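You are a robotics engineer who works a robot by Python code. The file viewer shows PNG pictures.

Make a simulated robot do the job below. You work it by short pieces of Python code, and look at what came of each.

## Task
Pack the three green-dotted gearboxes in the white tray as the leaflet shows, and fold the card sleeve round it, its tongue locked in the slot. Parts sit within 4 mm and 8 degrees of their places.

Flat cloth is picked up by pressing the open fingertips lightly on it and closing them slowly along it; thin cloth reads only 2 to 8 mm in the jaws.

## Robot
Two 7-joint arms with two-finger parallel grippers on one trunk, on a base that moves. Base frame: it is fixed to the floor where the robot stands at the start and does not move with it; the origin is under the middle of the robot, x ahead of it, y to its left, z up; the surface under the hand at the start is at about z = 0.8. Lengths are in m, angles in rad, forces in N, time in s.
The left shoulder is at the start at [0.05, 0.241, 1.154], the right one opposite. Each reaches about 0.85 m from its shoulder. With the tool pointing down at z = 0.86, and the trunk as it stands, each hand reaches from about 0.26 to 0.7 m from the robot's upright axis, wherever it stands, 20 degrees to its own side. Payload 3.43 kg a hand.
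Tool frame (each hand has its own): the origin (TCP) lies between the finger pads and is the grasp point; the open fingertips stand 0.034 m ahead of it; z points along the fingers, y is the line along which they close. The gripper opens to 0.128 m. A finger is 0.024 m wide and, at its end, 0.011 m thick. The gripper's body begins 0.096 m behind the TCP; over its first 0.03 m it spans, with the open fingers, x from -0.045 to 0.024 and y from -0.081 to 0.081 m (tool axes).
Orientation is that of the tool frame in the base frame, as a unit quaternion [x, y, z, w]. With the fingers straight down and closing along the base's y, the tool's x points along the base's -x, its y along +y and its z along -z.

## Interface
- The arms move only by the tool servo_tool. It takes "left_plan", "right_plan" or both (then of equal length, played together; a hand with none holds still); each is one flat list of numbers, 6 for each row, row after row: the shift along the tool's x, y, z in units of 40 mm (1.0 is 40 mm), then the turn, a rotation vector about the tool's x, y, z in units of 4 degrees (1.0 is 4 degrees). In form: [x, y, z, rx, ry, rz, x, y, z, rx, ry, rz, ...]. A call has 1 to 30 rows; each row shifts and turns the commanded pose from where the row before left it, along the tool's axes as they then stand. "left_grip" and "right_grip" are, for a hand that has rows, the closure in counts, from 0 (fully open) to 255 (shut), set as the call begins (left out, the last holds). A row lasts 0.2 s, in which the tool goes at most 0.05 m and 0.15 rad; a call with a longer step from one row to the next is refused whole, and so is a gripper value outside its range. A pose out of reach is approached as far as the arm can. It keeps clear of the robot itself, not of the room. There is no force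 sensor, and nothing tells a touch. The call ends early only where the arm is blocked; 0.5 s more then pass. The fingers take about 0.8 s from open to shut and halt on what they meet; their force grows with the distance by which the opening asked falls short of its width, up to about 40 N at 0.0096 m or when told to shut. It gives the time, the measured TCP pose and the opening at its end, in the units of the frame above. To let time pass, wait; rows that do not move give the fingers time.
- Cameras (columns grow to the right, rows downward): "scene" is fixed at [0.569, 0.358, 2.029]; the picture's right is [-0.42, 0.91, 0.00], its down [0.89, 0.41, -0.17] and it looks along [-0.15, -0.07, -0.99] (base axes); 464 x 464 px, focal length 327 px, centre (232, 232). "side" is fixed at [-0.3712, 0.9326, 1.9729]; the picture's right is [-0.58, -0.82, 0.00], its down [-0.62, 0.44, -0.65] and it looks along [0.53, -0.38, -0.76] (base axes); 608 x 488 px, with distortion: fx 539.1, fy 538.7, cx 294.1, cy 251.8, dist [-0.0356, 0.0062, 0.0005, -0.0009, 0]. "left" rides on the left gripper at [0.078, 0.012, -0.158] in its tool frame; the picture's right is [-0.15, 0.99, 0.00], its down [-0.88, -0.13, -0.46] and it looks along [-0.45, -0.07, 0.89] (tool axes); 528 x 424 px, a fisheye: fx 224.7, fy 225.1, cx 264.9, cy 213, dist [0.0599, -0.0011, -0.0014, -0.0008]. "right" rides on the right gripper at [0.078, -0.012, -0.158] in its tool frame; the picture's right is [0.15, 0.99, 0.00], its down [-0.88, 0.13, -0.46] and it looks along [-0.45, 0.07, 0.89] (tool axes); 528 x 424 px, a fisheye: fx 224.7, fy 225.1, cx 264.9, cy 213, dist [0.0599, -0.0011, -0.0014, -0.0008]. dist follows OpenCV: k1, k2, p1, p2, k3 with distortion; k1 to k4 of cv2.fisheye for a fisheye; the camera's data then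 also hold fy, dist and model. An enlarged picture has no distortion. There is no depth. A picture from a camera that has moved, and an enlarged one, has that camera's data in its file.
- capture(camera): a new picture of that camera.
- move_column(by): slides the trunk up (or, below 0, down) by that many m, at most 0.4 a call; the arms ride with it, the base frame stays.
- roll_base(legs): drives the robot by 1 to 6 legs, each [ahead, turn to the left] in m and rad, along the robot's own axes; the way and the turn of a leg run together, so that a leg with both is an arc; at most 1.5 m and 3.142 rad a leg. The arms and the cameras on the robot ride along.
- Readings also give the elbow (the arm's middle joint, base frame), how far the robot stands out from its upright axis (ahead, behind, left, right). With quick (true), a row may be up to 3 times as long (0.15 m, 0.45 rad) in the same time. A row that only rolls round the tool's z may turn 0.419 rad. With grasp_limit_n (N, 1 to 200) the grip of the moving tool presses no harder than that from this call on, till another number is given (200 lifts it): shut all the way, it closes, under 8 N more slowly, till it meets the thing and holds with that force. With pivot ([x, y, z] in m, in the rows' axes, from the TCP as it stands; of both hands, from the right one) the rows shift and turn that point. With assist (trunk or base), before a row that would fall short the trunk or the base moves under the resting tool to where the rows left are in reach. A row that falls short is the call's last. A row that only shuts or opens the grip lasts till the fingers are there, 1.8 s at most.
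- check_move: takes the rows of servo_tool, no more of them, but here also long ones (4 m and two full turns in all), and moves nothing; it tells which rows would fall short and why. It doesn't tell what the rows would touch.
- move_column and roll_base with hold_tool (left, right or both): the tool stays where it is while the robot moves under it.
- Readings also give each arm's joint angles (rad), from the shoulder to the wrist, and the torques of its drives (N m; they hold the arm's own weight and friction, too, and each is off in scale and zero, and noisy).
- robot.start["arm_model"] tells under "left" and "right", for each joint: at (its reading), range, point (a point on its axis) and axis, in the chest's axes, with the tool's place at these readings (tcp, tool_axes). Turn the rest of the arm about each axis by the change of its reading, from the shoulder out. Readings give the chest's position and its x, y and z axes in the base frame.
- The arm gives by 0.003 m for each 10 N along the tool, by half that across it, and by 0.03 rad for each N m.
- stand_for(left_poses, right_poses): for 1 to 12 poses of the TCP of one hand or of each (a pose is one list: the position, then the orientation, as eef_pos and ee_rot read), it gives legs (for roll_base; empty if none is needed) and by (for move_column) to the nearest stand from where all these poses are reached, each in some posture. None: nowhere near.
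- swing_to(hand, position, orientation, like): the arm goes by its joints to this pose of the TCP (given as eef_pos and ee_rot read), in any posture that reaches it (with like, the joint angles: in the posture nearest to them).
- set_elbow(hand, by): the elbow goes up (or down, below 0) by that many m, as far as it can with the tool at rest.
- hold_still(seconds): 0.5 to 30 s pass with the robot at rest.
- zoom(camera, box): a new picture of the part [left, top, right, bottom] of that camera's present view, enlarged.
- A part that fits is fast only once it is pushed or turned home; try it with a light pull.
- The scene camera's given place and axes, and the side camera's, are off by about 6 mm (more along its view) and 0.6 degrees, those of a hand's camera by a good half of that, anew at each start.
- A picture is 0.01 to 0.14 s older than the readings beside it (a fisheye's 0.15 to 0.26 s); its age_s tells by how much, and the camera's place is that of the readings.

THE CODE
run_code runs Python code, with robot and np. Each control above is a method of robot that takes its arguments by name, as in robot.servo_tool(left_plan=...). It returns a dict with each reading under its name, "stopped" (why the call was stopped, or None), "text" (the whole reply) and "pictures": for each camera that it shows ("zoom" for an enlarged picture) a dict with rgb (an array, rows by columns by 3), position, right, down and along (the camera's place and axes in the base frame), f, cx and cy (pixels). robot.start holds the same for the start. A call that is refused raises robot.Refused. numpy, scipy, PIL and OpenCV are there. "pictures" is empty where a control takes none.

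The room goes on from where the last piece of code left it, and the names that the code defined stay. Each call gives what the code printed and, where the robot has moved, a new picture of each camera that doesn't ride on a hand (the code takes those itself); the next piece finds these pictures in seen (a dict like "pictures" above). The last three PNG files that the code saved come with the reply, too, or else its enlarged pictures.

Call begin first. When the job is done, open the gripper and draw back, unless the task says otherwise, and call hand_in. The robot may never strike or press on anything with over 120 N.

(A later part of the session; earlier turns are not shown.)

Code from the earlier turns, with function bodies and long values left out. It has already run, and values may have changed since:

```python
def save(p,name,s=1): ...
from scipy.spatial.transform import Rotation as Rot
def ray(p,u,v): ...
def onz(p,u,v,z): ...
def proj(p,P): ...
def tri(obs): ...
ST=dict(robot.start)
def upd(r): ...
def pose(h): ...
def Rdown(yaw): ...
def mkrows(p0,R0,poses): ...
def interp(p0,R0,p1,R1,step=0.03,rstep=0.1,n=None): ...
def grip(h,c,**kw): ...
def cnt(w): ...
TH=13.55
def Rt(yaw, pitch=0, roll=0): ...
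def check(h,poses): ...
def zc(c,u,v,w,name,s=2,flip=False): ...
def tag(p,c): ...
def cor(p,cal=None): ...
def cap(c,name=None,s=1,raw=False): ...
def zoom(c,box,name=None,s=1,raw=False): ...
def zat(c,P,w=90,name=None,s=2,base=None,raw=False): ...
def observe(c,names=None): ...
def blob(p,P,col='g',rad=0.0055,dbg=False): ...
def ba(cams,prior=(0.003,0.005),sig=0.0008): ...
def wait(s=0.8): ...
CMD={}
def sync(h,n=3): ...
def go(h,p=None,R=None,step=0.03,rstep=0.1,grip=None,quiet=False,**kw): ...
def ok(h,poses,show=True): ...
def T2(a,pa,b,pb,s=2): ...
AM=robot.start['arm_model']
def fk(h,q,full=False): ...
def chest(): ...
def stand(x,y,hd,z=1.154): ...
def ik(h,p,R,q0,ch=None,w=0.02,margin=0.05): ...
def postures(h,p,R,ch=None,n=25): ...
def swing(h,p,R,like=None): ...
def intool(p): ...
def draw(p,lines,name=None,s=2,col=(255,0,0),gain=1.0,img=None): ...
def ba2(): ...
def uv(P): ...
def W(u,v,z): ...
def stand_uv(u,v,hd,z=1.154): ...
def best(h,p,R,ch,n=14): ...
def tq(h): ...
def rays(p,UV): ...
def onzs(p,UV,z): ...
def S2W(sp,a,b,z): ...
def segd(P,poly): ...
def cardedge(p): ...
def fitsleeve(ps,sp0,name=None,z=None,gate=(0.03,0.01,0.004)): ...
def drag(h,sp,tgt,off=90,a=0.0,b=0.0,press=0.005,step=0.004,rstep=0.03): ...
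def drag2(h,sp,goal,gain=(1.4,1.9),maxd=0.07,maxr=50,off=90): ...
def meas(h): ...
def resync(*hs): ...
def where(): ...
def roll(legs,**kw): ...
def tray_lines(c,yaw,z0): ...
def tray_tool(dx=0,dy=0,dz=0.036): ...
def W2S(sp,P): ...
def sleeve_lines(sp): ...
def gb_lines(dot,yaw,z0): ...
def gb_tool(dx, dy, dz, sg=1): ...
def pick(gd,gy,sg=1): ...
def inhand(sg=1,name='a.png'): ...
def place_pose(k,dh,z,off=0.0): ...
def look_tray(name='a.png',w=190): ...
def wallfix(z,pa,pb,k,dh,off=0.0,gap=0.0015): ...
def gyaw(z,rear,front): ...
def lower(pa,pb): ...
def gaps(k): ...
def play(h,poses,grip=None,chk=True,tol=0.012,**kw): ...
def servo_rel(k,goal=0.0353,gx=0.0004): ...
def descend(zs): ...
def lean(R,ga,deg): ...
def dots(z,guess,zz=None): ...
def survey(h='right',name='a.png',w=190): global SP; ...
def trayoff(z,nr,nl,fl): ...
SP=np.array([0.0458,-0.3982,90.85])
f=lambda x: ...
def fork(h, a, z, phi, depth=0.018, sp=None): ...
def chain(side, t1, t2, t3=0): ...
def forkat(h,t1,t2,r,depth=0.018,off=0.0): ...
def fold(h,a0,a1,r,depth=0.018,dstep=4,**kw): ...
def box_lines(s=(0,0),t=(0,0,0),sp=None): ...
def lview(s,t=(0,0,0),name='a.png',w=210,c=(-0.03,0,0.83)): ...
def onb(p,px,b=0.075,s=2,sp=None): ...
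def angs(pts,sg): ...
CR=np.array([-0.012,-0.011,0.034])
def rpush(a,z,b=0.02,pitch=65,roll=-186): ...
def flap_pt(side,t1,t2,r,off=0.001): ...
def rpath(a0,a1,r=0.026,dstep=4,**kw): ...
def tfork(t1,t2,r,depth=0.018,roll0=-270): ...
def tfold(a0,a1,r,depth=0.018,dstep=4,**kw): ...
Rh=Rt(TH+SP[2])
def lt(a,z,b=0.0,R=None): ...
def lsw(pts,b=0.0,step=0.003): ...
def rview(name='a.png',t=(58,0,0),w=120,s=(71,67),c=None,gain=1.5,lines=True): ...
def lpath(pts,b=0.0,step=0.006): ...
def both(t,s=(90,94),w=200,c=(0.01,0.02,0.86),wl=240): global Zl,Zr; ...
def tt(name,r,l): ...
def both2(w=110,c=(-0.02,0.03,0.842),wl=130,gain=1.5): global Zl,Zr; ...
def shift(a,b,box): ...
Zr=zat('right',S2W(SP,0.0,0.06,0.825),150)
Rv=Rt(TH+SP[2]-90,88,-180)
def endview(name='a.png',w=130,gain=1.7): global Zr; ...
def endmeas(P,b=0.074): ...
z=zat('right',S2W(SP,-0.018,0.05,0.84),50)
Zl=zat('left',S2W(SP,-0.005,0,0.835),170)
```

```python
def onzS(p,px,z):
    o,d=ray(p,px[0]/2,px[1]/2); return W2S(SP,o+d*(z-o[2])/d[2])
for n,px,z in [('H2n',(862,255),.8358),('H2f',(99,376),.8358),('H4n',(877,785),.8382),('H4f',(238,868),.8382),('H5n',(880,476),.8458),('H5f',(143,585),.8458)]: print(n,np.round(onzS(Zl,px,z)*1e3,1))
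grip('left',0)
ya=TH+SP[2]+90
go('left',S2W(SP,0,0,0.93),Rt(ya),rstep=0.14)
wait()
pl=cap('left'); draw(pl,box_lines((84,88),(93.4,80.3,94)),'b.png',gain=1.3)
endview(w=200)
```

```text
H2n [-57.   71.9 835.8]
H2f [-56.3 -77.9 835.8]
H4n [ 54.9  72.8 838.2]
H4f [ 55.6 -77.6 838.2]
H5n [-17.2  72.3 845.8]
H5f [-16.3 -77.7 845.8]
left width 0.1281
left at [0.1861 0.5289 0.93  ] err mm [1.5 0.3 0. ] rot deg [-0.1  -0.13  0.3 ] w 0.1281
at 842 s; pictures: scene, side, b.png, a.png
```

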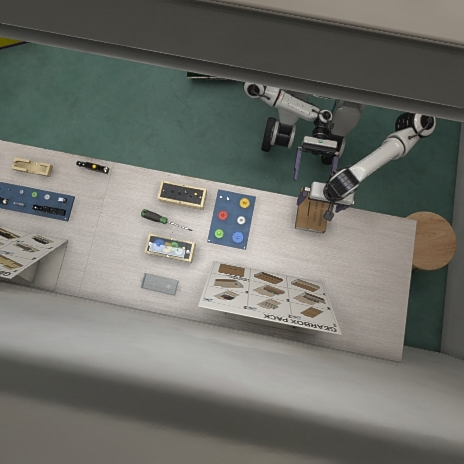

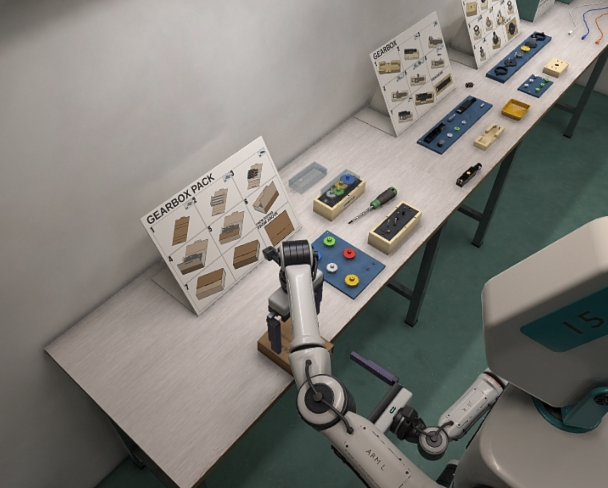

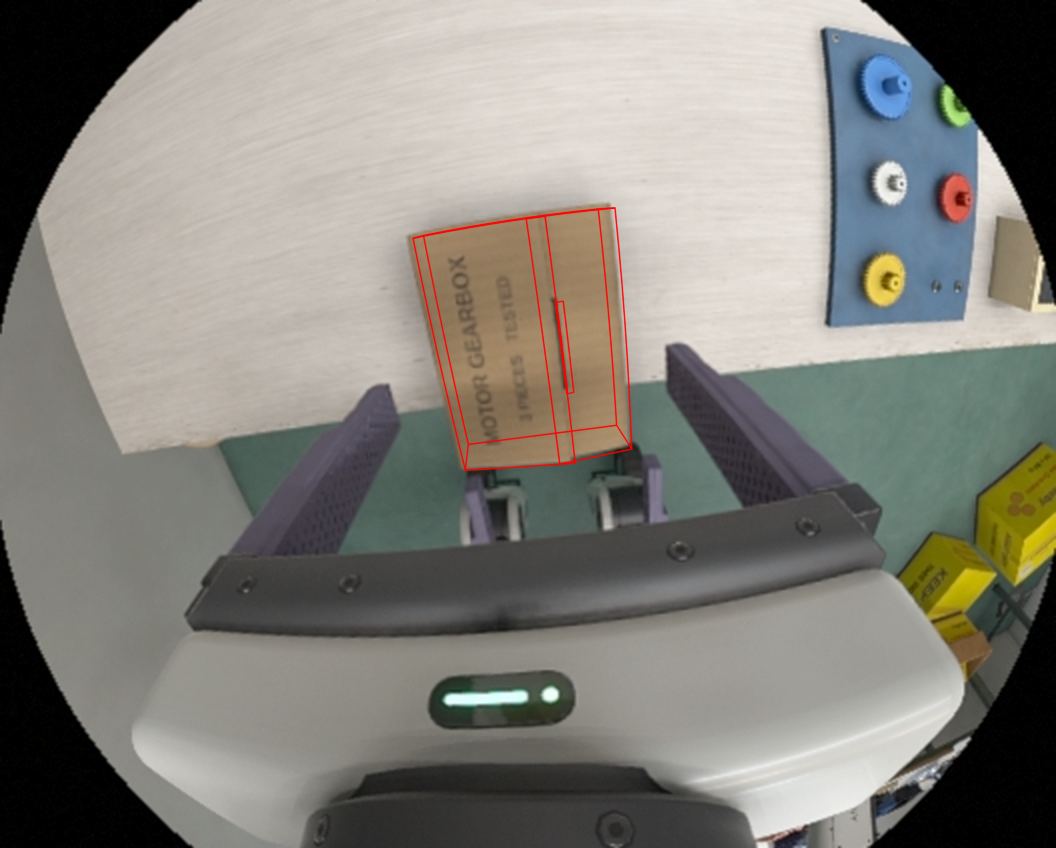

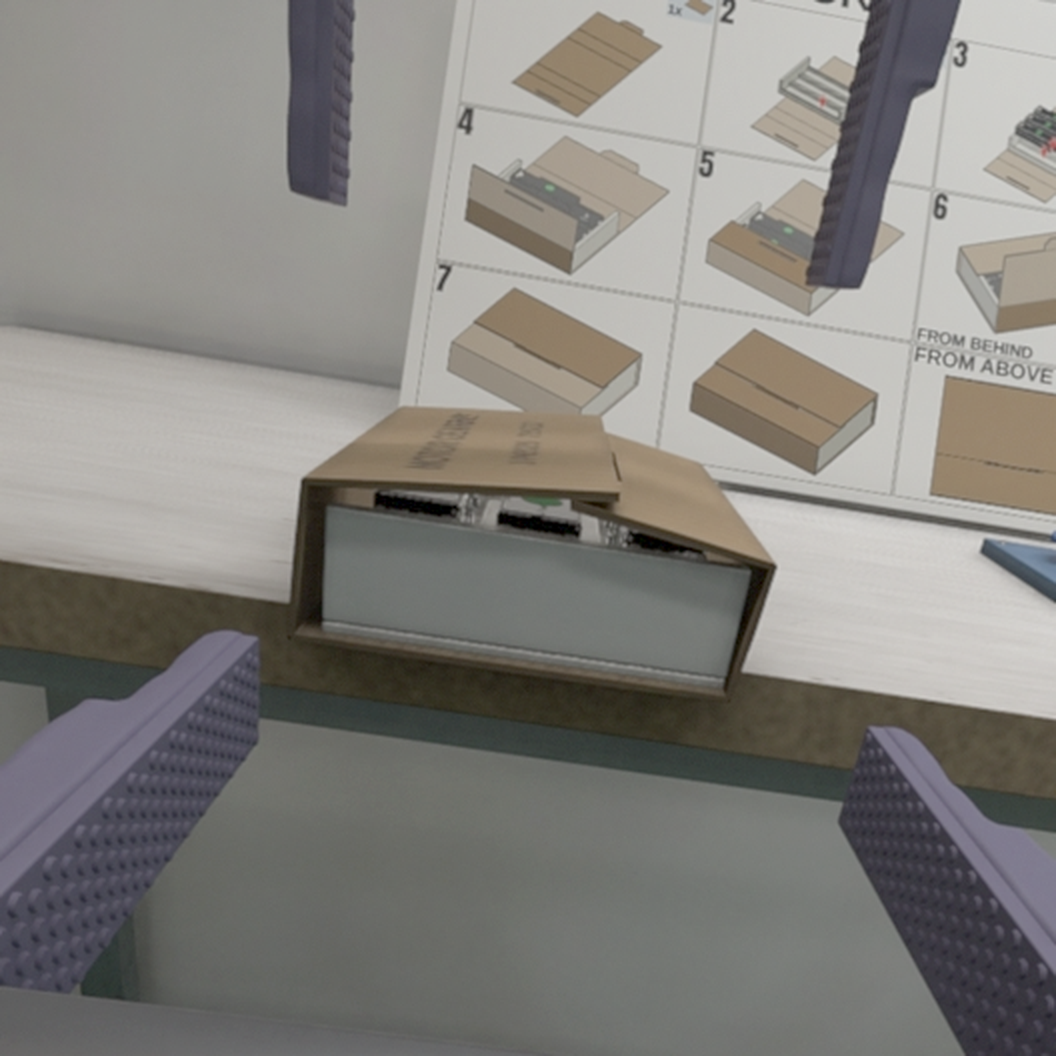

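```python
bax=S2W(SP,0,1,0)-S2W(SP,0,0,0); aax=S2W(SP,1,0,0)-S2W(SP,0,0,0)
def Rtilt(d):
    R=Rot.from_rotvec(bax*np.radians(d))*Rt(ya); return R
print('tool z . a', Rtilt(5).apply([0,0,1])@aax)
go('left',S2W(SP,0.002,-0.003,0.89),Rtilt(5),step=0.015)
go('left',S2W(SP,0.002,-0.003,0.845),Rtilt(5),step=0.008); wait()
endview(w=160)
Zl=zat('left',S2W(SP,0,0,0.835),260); draw(Zl,[],'b.png',gain=1.3)
```

```text
tool z . a -0.0871557427476582
left at [0.1885 0.5289 0.8886] err mm [ 1.5 -2.4 -1.4] rot deg [-0.09  0.04 -0.02] w 0.1281
left at [0.1867 0.5309 0.8428] err mm [-0.3 -0.4 -2.2] rot deg [ 0.02  0.06 -0.02] w 0.1281
at 845 s; pictures: scene, side, a.png, b.png
```

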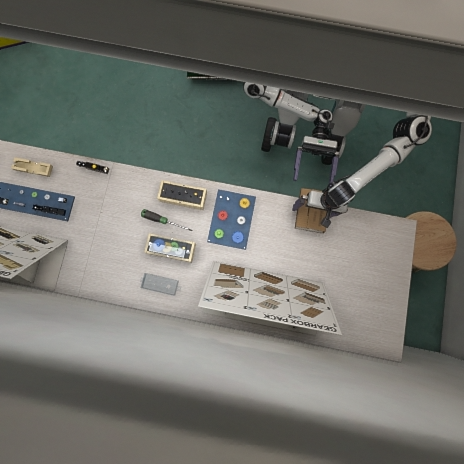

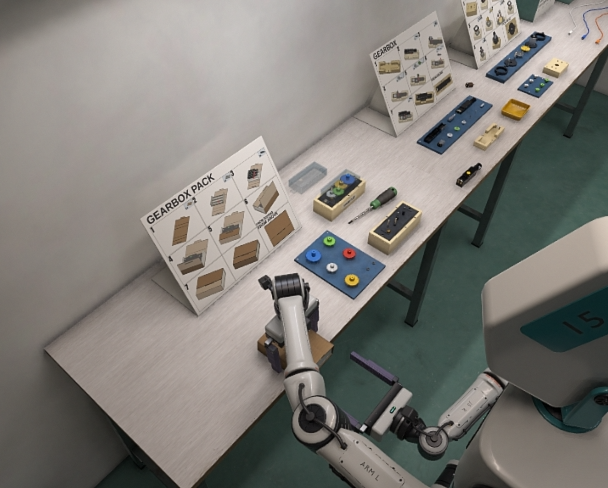

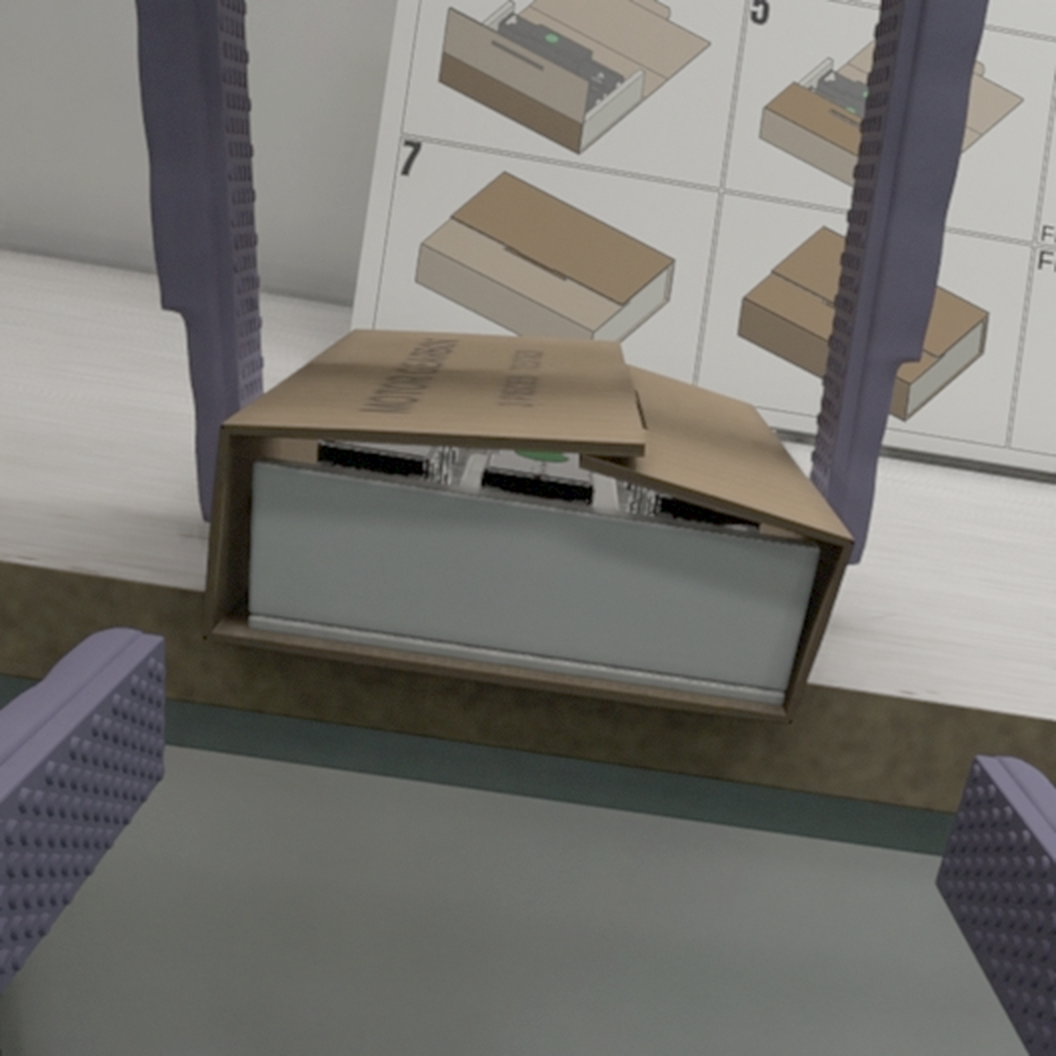

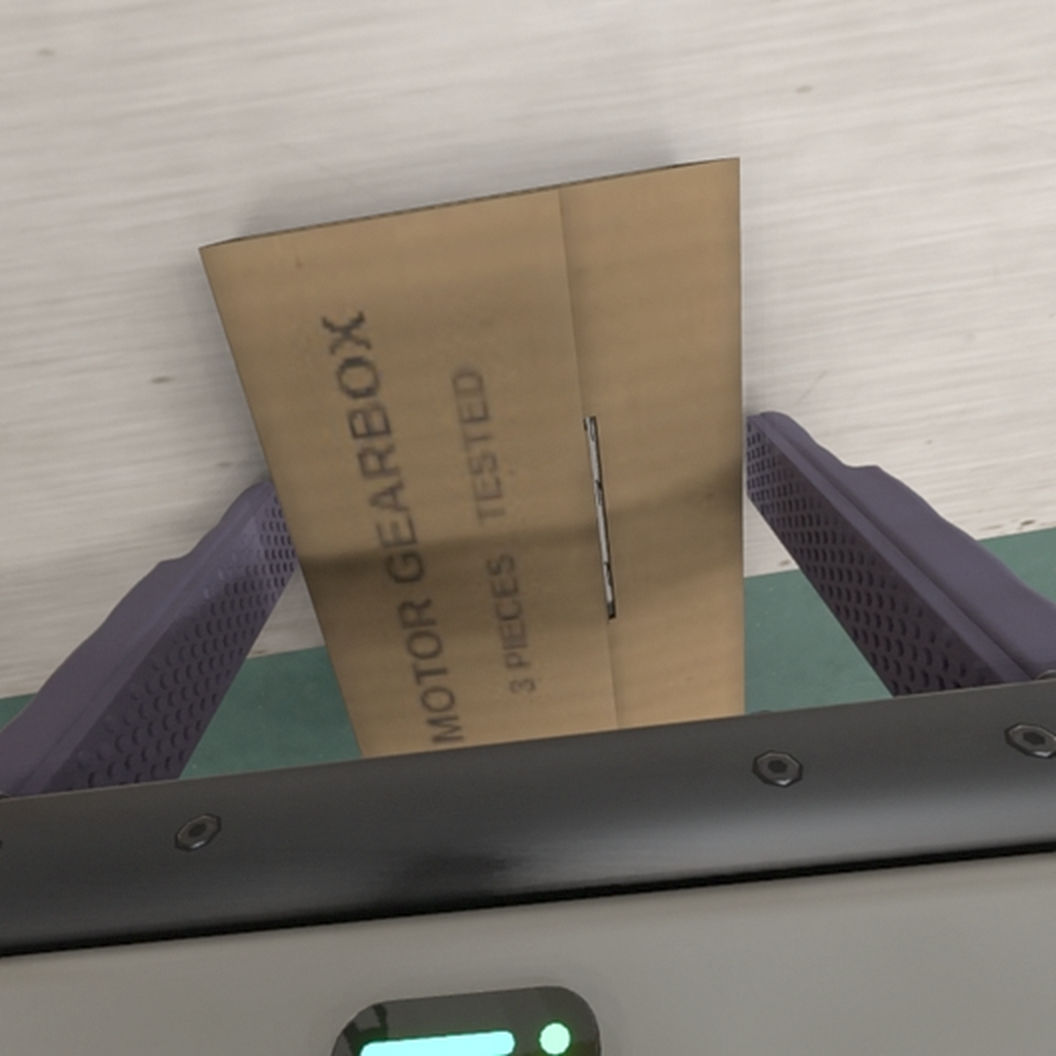

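```python
grip('left',cnt(0.120)); wait(0.6)
grip('left',cnt(0.1155)); wait(0.6)
endview('b.png',w=130)
grip('left',cnt(0.1115)); wait(0.8); print(ST['left_grip_width'])
endview('a.png',w=130)
```

```text
left width 0.1201
left width 0.1155
left width 0.1119
0.1119
at 849 s; pictures: scene, side, b.png, a.png
```

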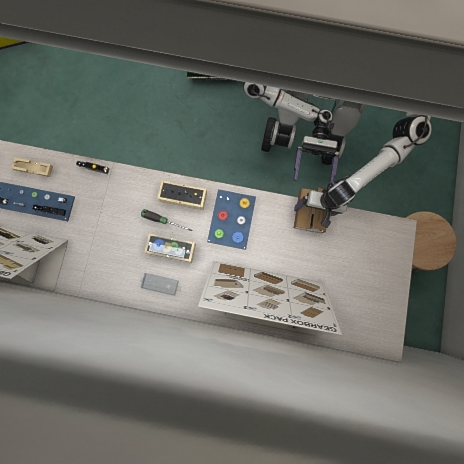

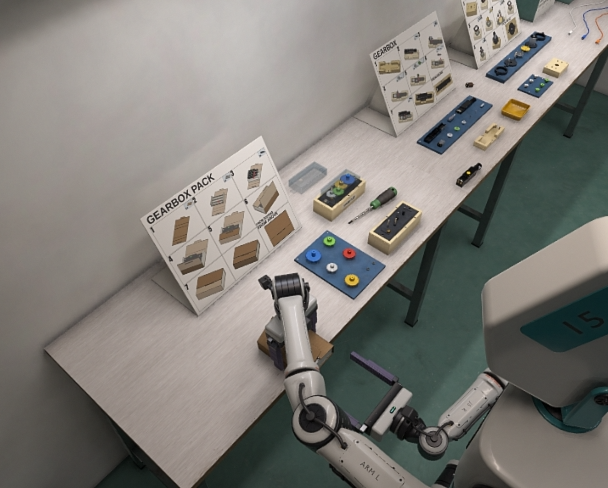

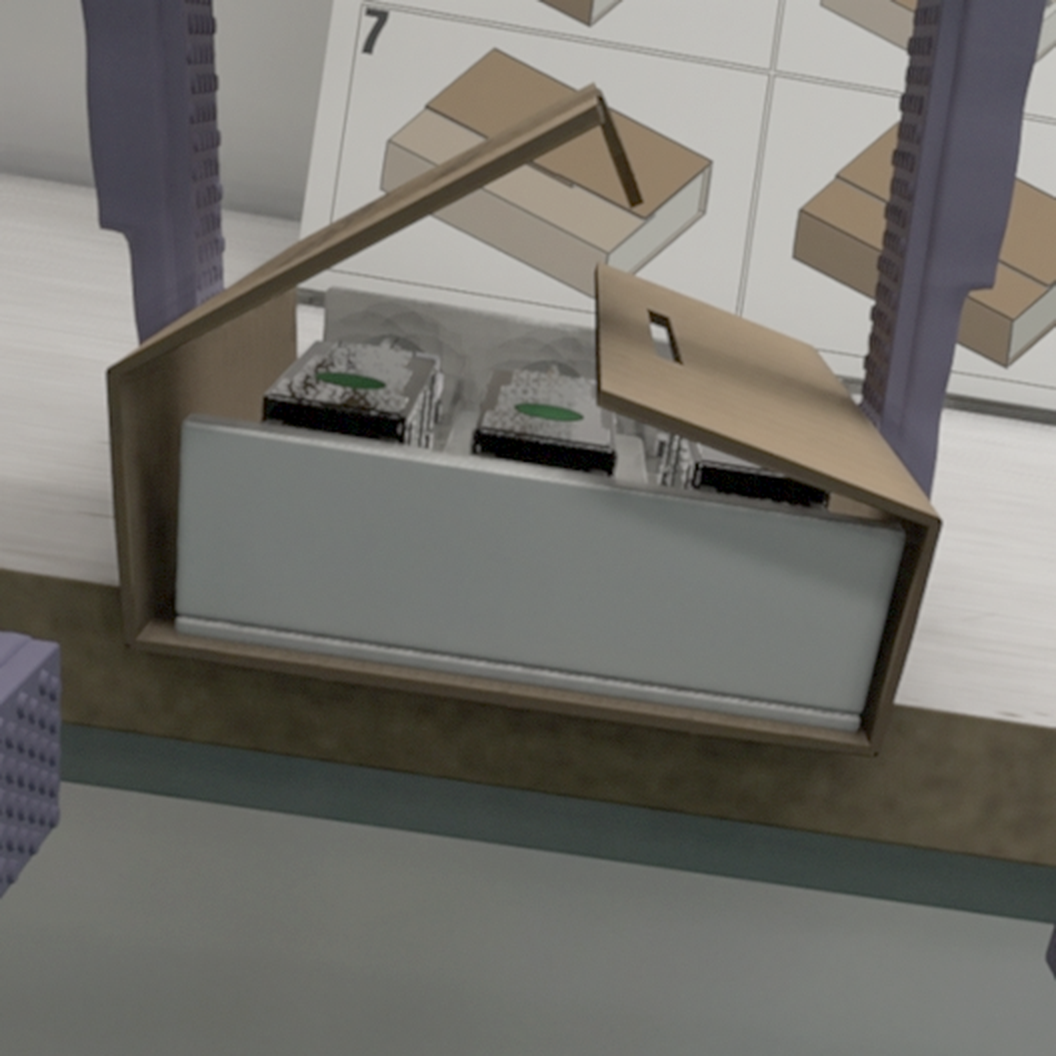

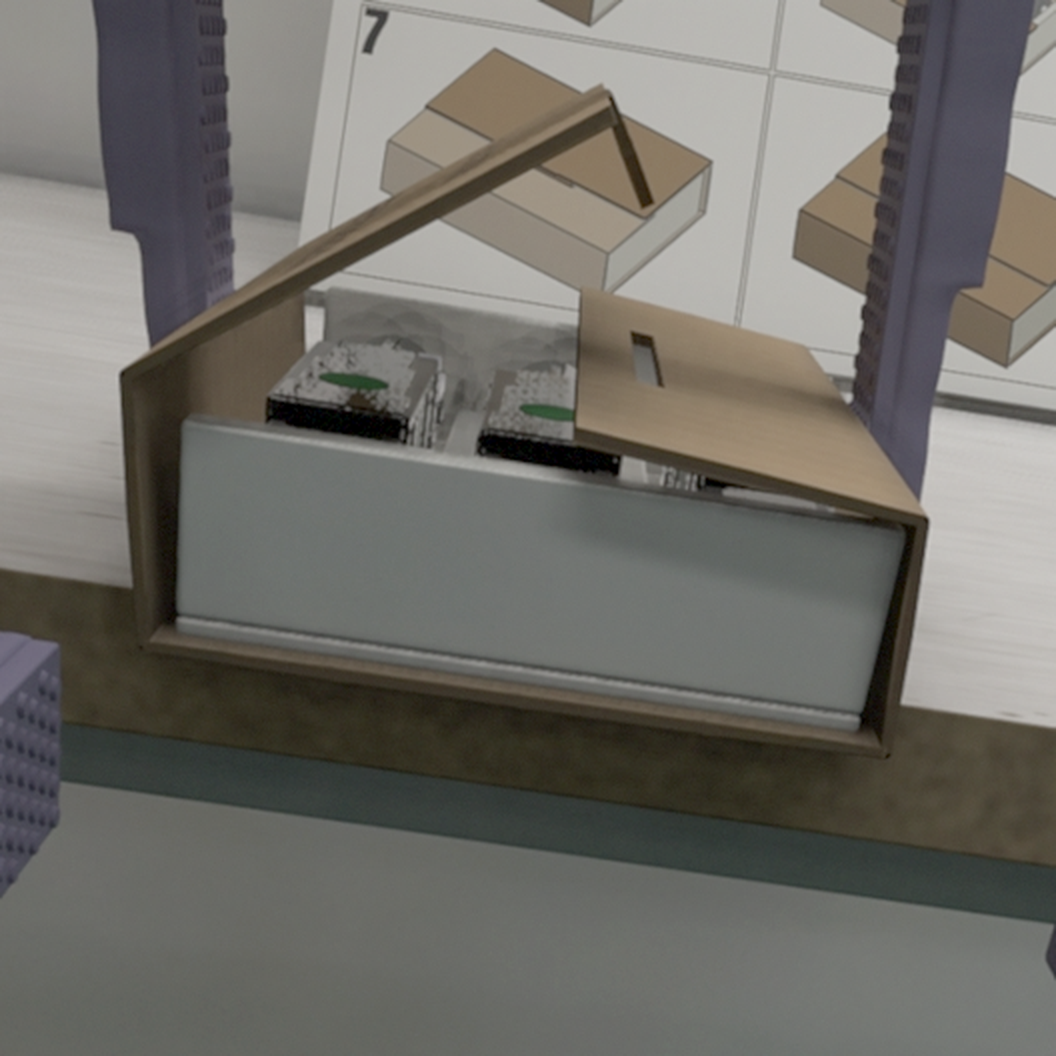

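```python
endmeas([('H3',(147,645)),('H4',(128,378)),('H5',(610,113)),('H2',(921,520)),('H1',(884,750)),('Send',(576,438)),('trayTL',(183,420)),('trayBL',(177,630)),('trayTR',(903,527)),('trayBR',(860,727))],b=0.073)
angs([onb(Zr,p,0.073) for p in [(147,645),(128,378),(610,113)]],1); angs([onb(Zr,p,0.073) for p in [(884,750),(921,520),(576,438)]],-1)
z=zat('right',S2W(SP,-0.008,0.02,0.872),36); draw(z,[],'a.png',gain=2.2)
z=zat('left',S2W(SP,-0.01,0.0,0.85),130); draw(z,[],'b.png',gain=1.5)
```

```text
H3 [ 50.1 800.1]; H4 [ 53.5 836.8]; H5 [ -5.  877.5]; H2 [-55.6 834.6]; H1 [-58.8 800.7]; Send [ -6.7 838.2]; trayTL [ 46.6 831.8]; trayBL [ 46.5 801.9]; trayTR [-54.1 832.6]; trayBR [-55.1 802.6]; 
pts [[50.1, 800.1], [53.5, 836.8], [-5.0, 877.5]] len [36.9 71.3] angles [84.7 60.5]
pts [[-58.8, 800.7], [-55.6, 834.6], [-6.7, 838.2]] len [34.1 49. ] angles [95.3 80.5]
at 849 s; pictures: a.png, b.png
```

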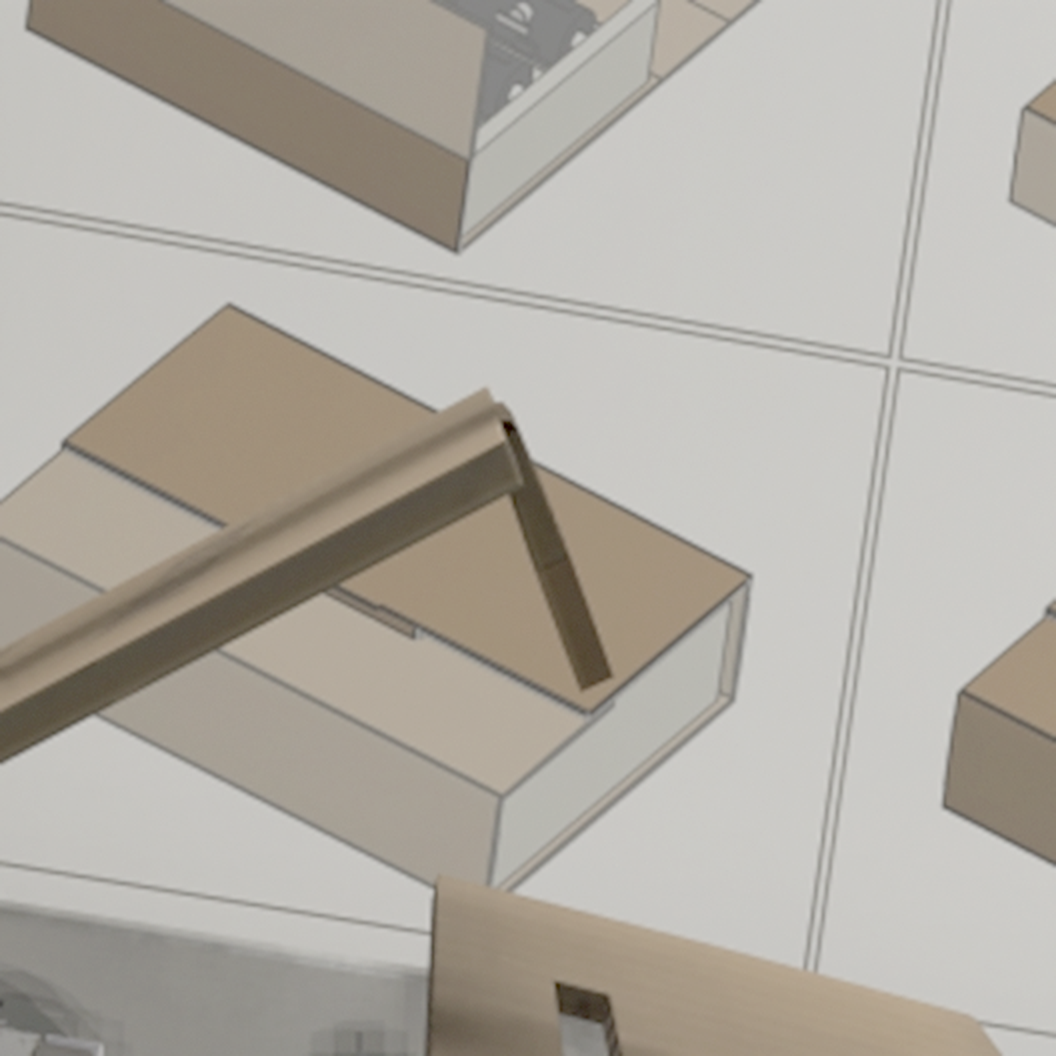

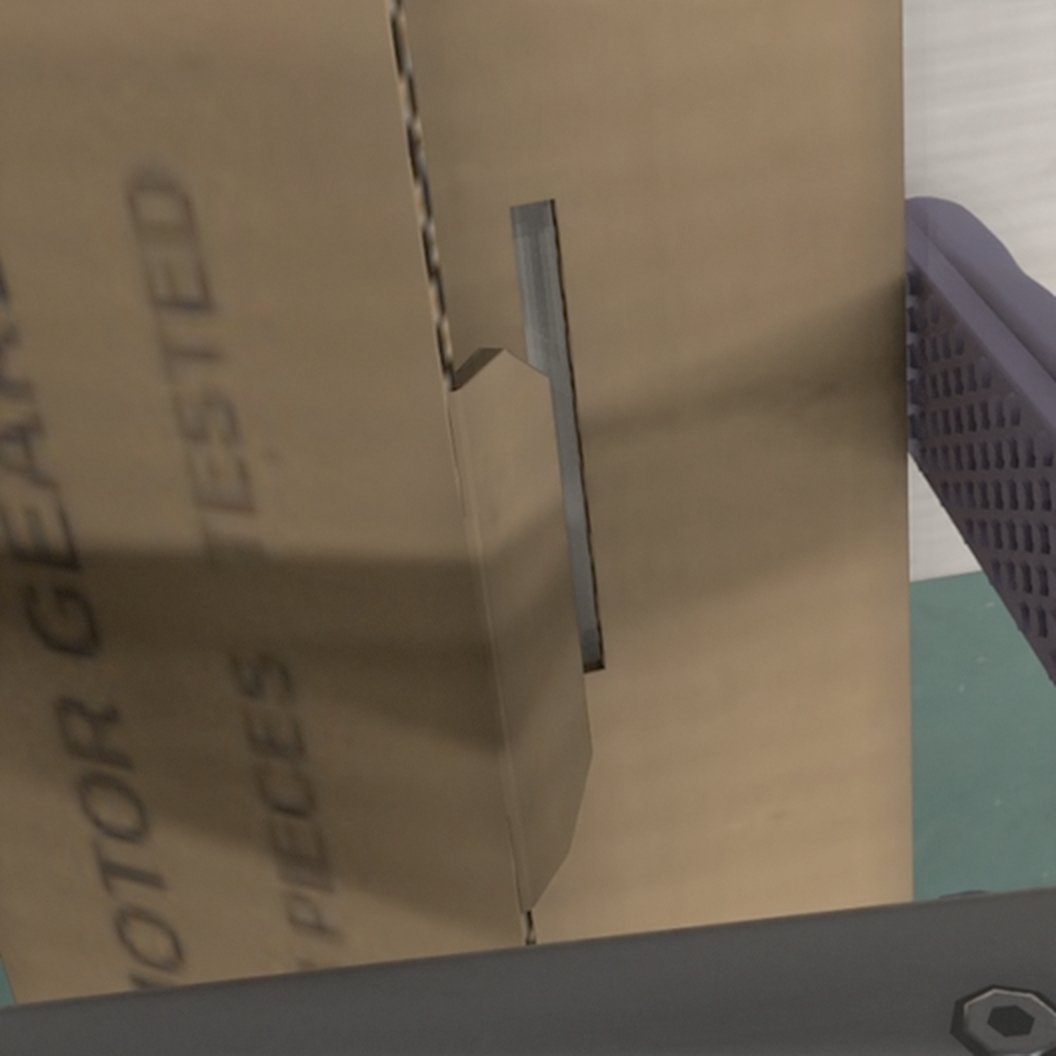

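```python
grip('right',255)
go('right',S2W(SP,-0.03,0.145,0.885),Rv,step=0.02)
go('right',*rpush(-0.034,0.862,b=0.10),step=0.02)
go('right',*rpush(-0.034,0.856,b=0.03),step=0.015); wait()
Zr=zat('right',S2W(SP,-0.01,0.03,0.84),200); draw(Zr,[],'a.png',gain=1.5)
Zl=zat('left',S2W(SP,-0.02,0,0.84),240); draw(Zl,[],'b.png',gain=1.3)
```

```text
right width 0.0001
right at [0.0508 0.464  0.8828] err mm [-0.8  0.5 -2.2] rot deg [-0.01  0.12  0.15] w 0.0001
right at [0.072  0.4551 0.8874] err mm [-2.1 -0.  -0.8] rot deg [-0.09  0.07  0.05] w 0.0001
right at [0.1427 0.4717 0.8819] err mm [ 0.8 -0.9 -0.3] rot deg [-0.09  0.07  0.05] w 0.0001
at 857 s; pictures: scene, side, a.png, b.png
```

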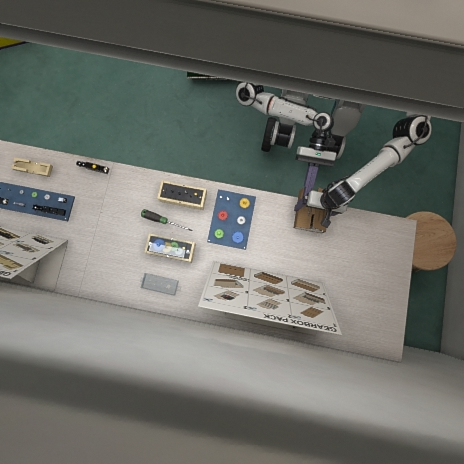

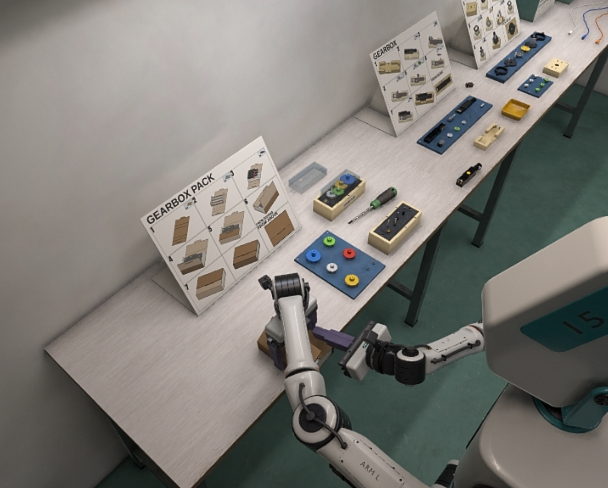

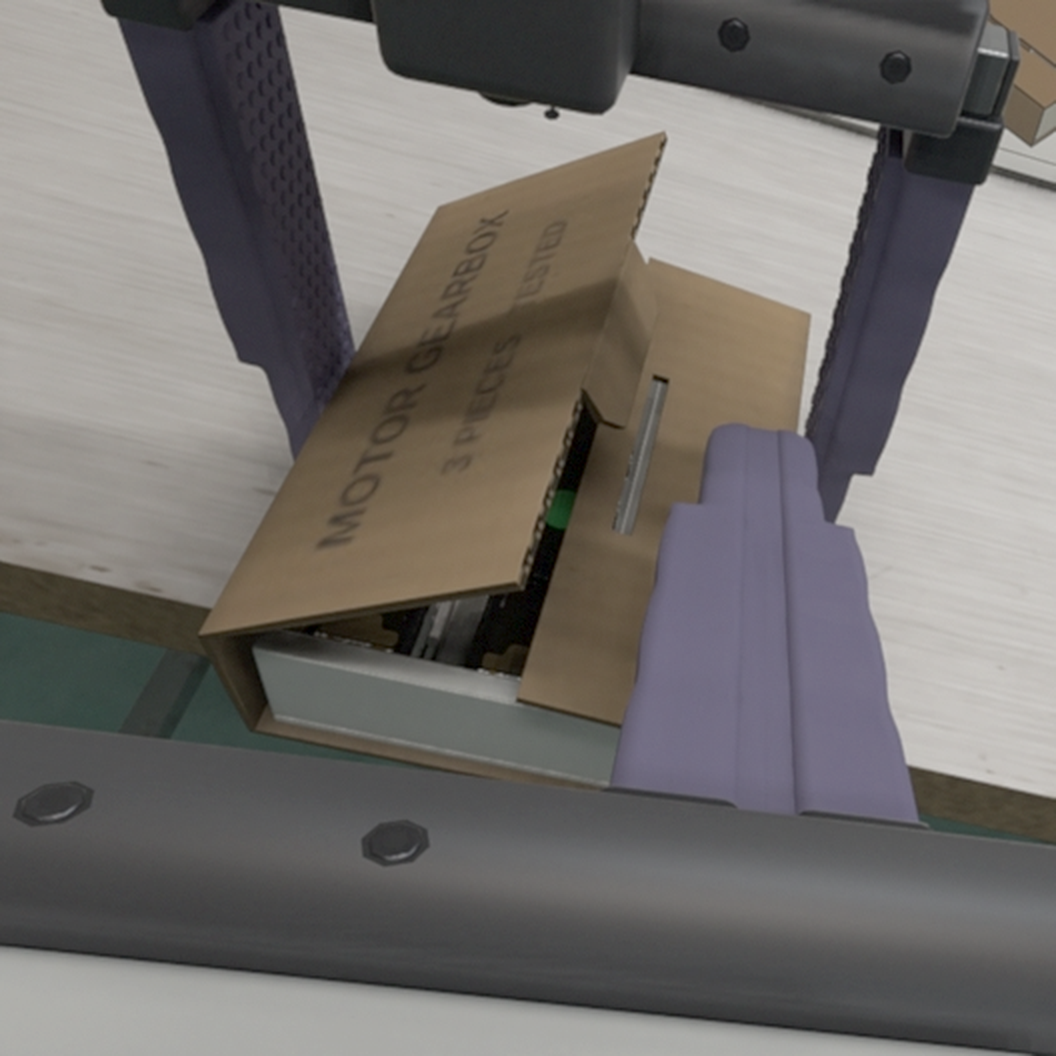

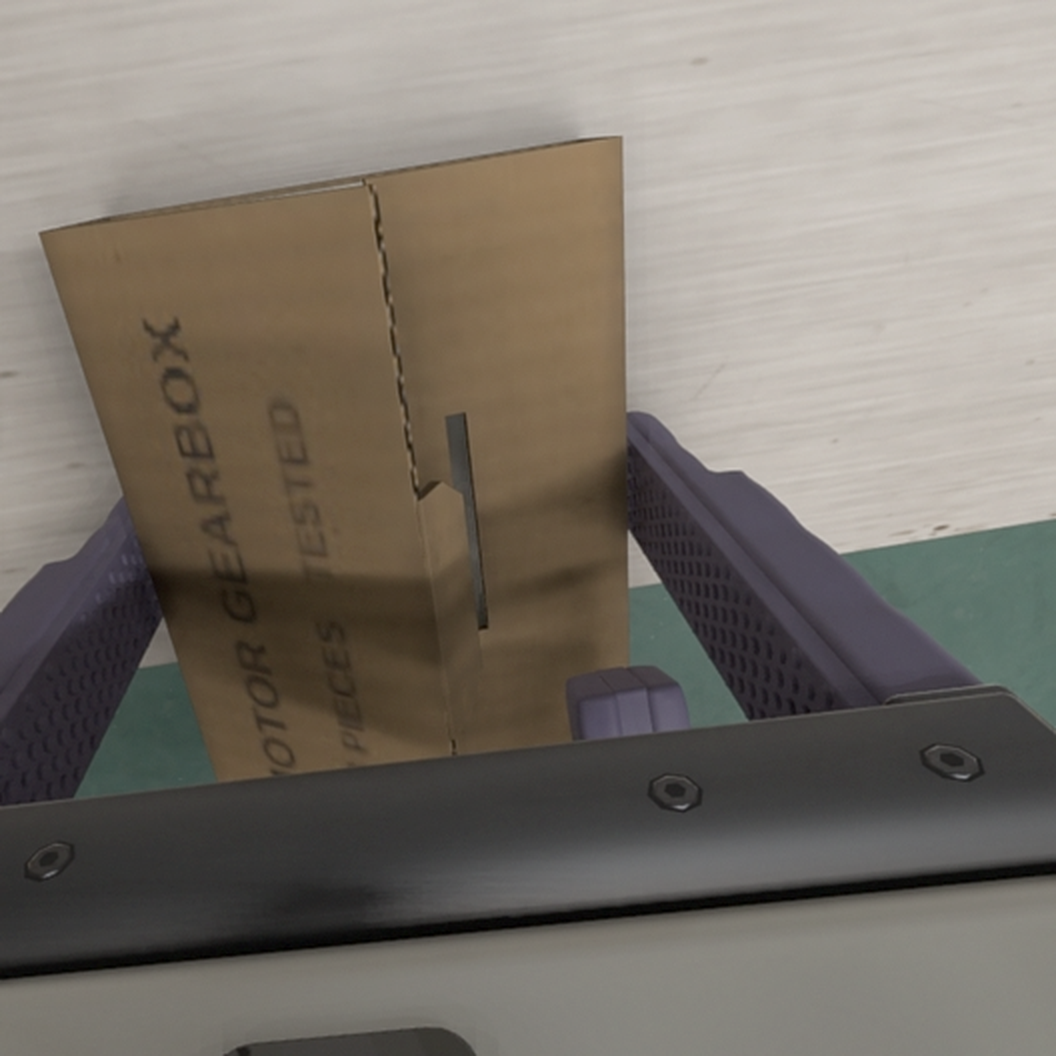

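```python
go('right',*rpush(-0.035,0.828,b=0.026),step=0.003); wait(0.5)
print(W2S(SP,pose('right')[0]+pose('right')[1].apply(CR)),tq('right'))
grip('left',cnt(0.118)); grip('left',0)
go('left',S2W(SP,0.005,-0.003,0.846),Rtilt(5),step=0.003)
go('left',S2W(SP,0.008,-0.003,0.90),Rtilt(5),step=0.01)
go('left',S2W(SP,0.02,-0.003,0.975),Rt(ya),step=0.02)
go('left',S2W(SP,0.04,-0.003,0.975),Rh,rstep=0.14)
grip('left',cnt(0.03)); wait()
def wide(gain=1.5,w=210,c=(0.02,0.05,0.835),wl=220):
    global Zr,Zl
    Zr=zat('right',S2W(SP,*c),w); draw(Zr,[],'a.png',gain=gain)
    Zl=zat('left',S2W(SP,c[0]-0.01,0,c[2]),wl); draw(Zl,[],'b.png',gain=1.3)
wide()
```

```text
right at [0.145  0.474  0.8614] err mm [-1.1  1.4  7.2] rot deg [ 0.44 -1.04  0.18] w 0.0001
[-0.0332  0.026   0.8357] [ 3.11  0.27  2.26 -0.74  1.81 -0.56  0.05]
left width 0.1178
left width 0.128
left at [0.1872 0.5331 0.8448] err mm [ 0.9 -1.1 -1.2] rot deg [-0.05 -0.29  0.1 ] w 0.128
left at [0.1869 0.5371 0.899 ] err mm [ 1.4 -0.  -1. ] rot deg [-0.05 -0.29  0.1 ] w 0.128
left at [0.1818 0.5484 0.9747] err mm [-0.8 -0.3 -0.3] rot deg [-0.13  0.1   0.08] w 0.128
left at [0.1795 0.5682 0.9738] err mm [ 1.9  0.1 -1.2] rot deg [ 0.02 -0.16  0.14] w 0.128
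left width 0.0299
at 870 s; pictures: scene, side, a.png, b.png
```

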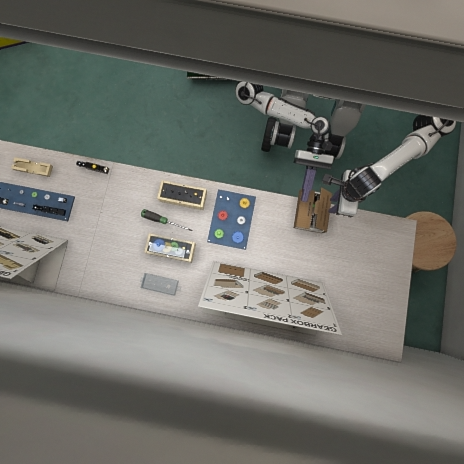

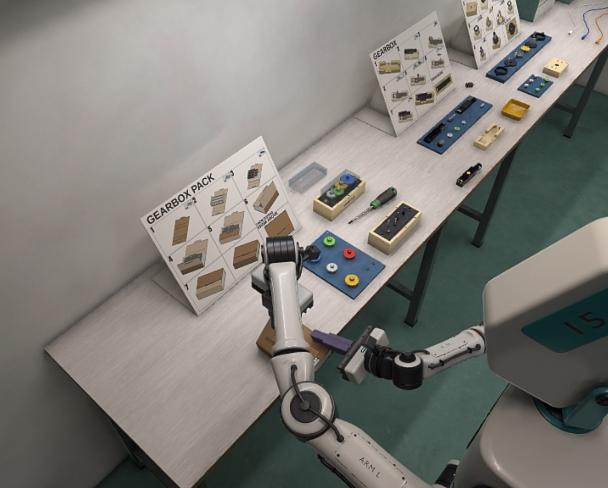

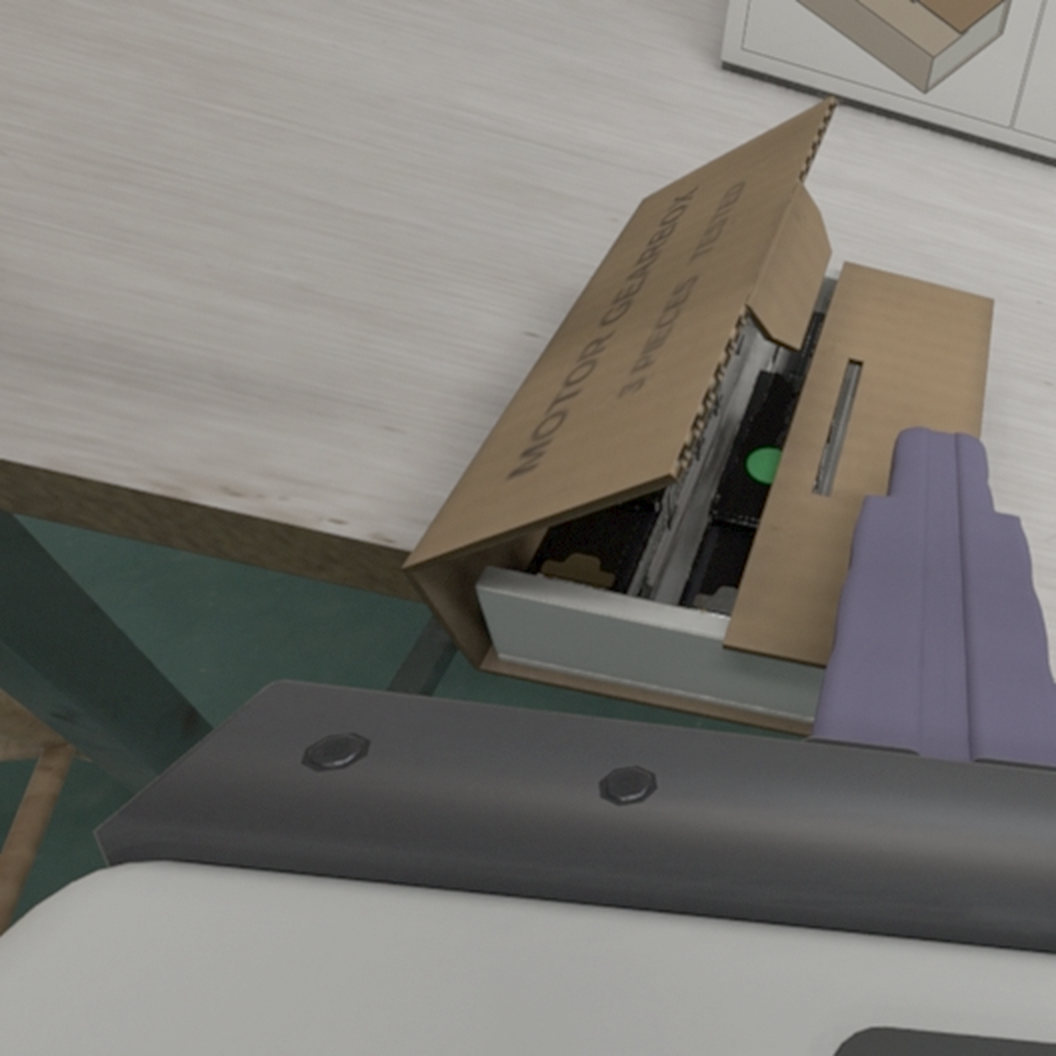

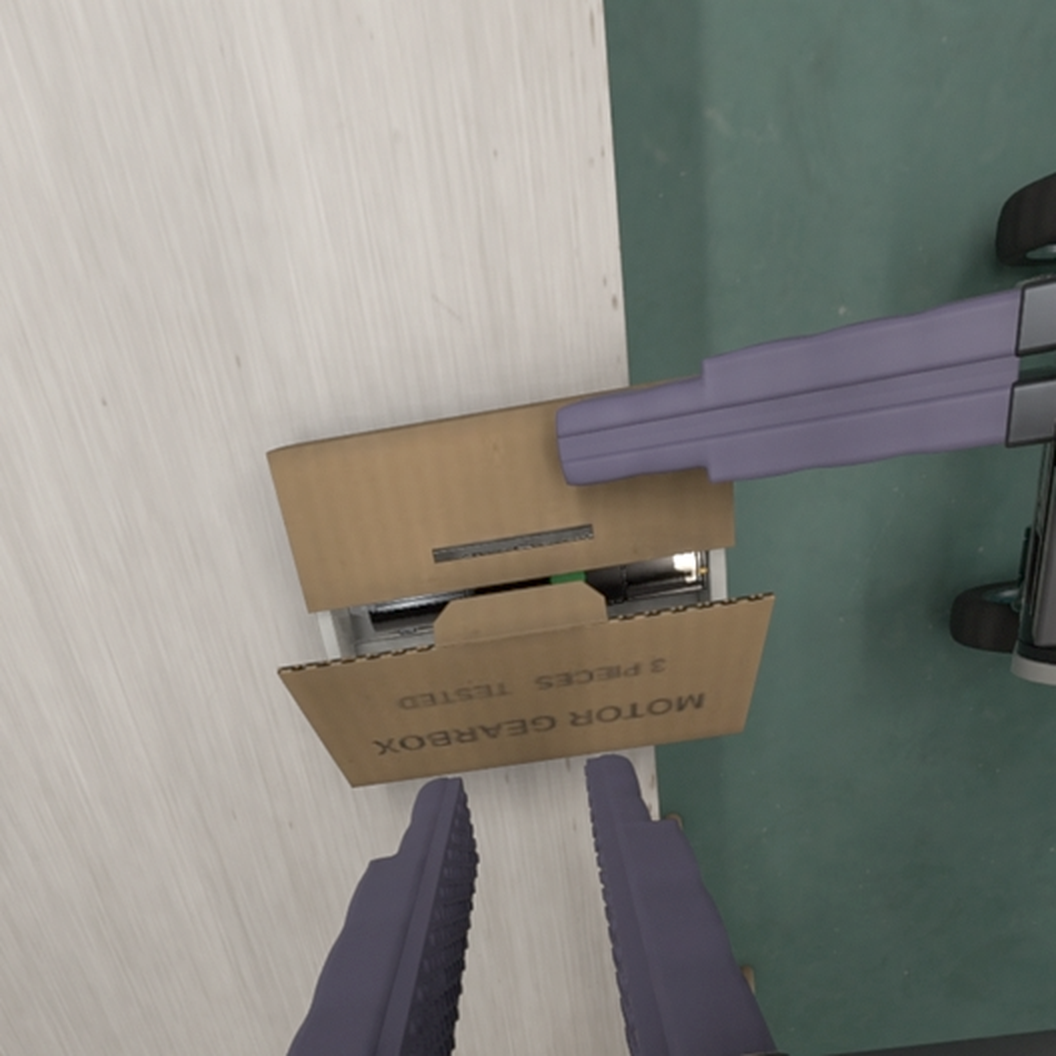

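```python
tt('H4n',(407,568),(743,731)); tt('H5n',(675,478),(775,594)); tt('H4f',(645,197),(352,786)); tt('H5f',(835,99),(278,669)); tt('tip',(799,348),(583,583)); tt('Send n',(725,644),(733,545)); tt('Send f',(845,263),(309,612)); tt('slot outer n',(829,494),(592,525)); tt('H2f',(993,300),(268,453))
def tang(H3,H4,H5,b=0.073): angs([onb(Zr,p,b) for p in (H3,H4,H5)],1)
tang((481,667),(410,571),(675,483))
```

```text
H4n [ 58.3  73.1 839.2] miss [-2.  -0.5 -0.8]
H5n [  4.2  73.5 884.6] miss [-1.2 -0.1 -0.2]
H4f [ 58.8 -76.  839.5] miss [-1.7 -0.3 -0.5]
H5f [  4.7 -76.6 884.1] miss [-1.1 -0.1 -0.2]
tip [ -5.9  18.7 873.2] miss [-2.  -0.1 -0.2]
Send n [ -5.8  72.6 835.4] miss [-1.1 -0.  -0.1]
Send f [ -5.2 -76.6 834.7] miss [-1.6 -0.  -0.2]
slot outer n [-19.   25.5 837. ] miss [-1.2  0.  -0.1]
H2f [-55.  -76.4 835.7] miss [-1.   0.1  0. ]
pts [[49.2, 803.6], [56.8, 838.3], [3.7, 882.8]] len [35.5 69.4] angles [77.6 62.4]
at 870 s; pictures: none, as the robot has not moved
```

```python
go('left',*lt(0.048,0.875,-0.002),step=0.02)
lpath([(0.047,0.850),(0.046,0.845),(0.046,0.841)],b=-0.002,step=0.003)
wide()
```

```text
left at [0.1742 0.587  0.9083] err mm [ 2.6 -0.2 -0.7] rot deg [-0.41  0.03 -0.02] w 0.0299
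cmd [ 46. 841.] edge [ 44.6  -4.9 843. ] [10.86  0.19  4.39  0.61 -0.24  0.07 -0.05]
at 875 s; pictures: scene, side, a.png, b.png
```

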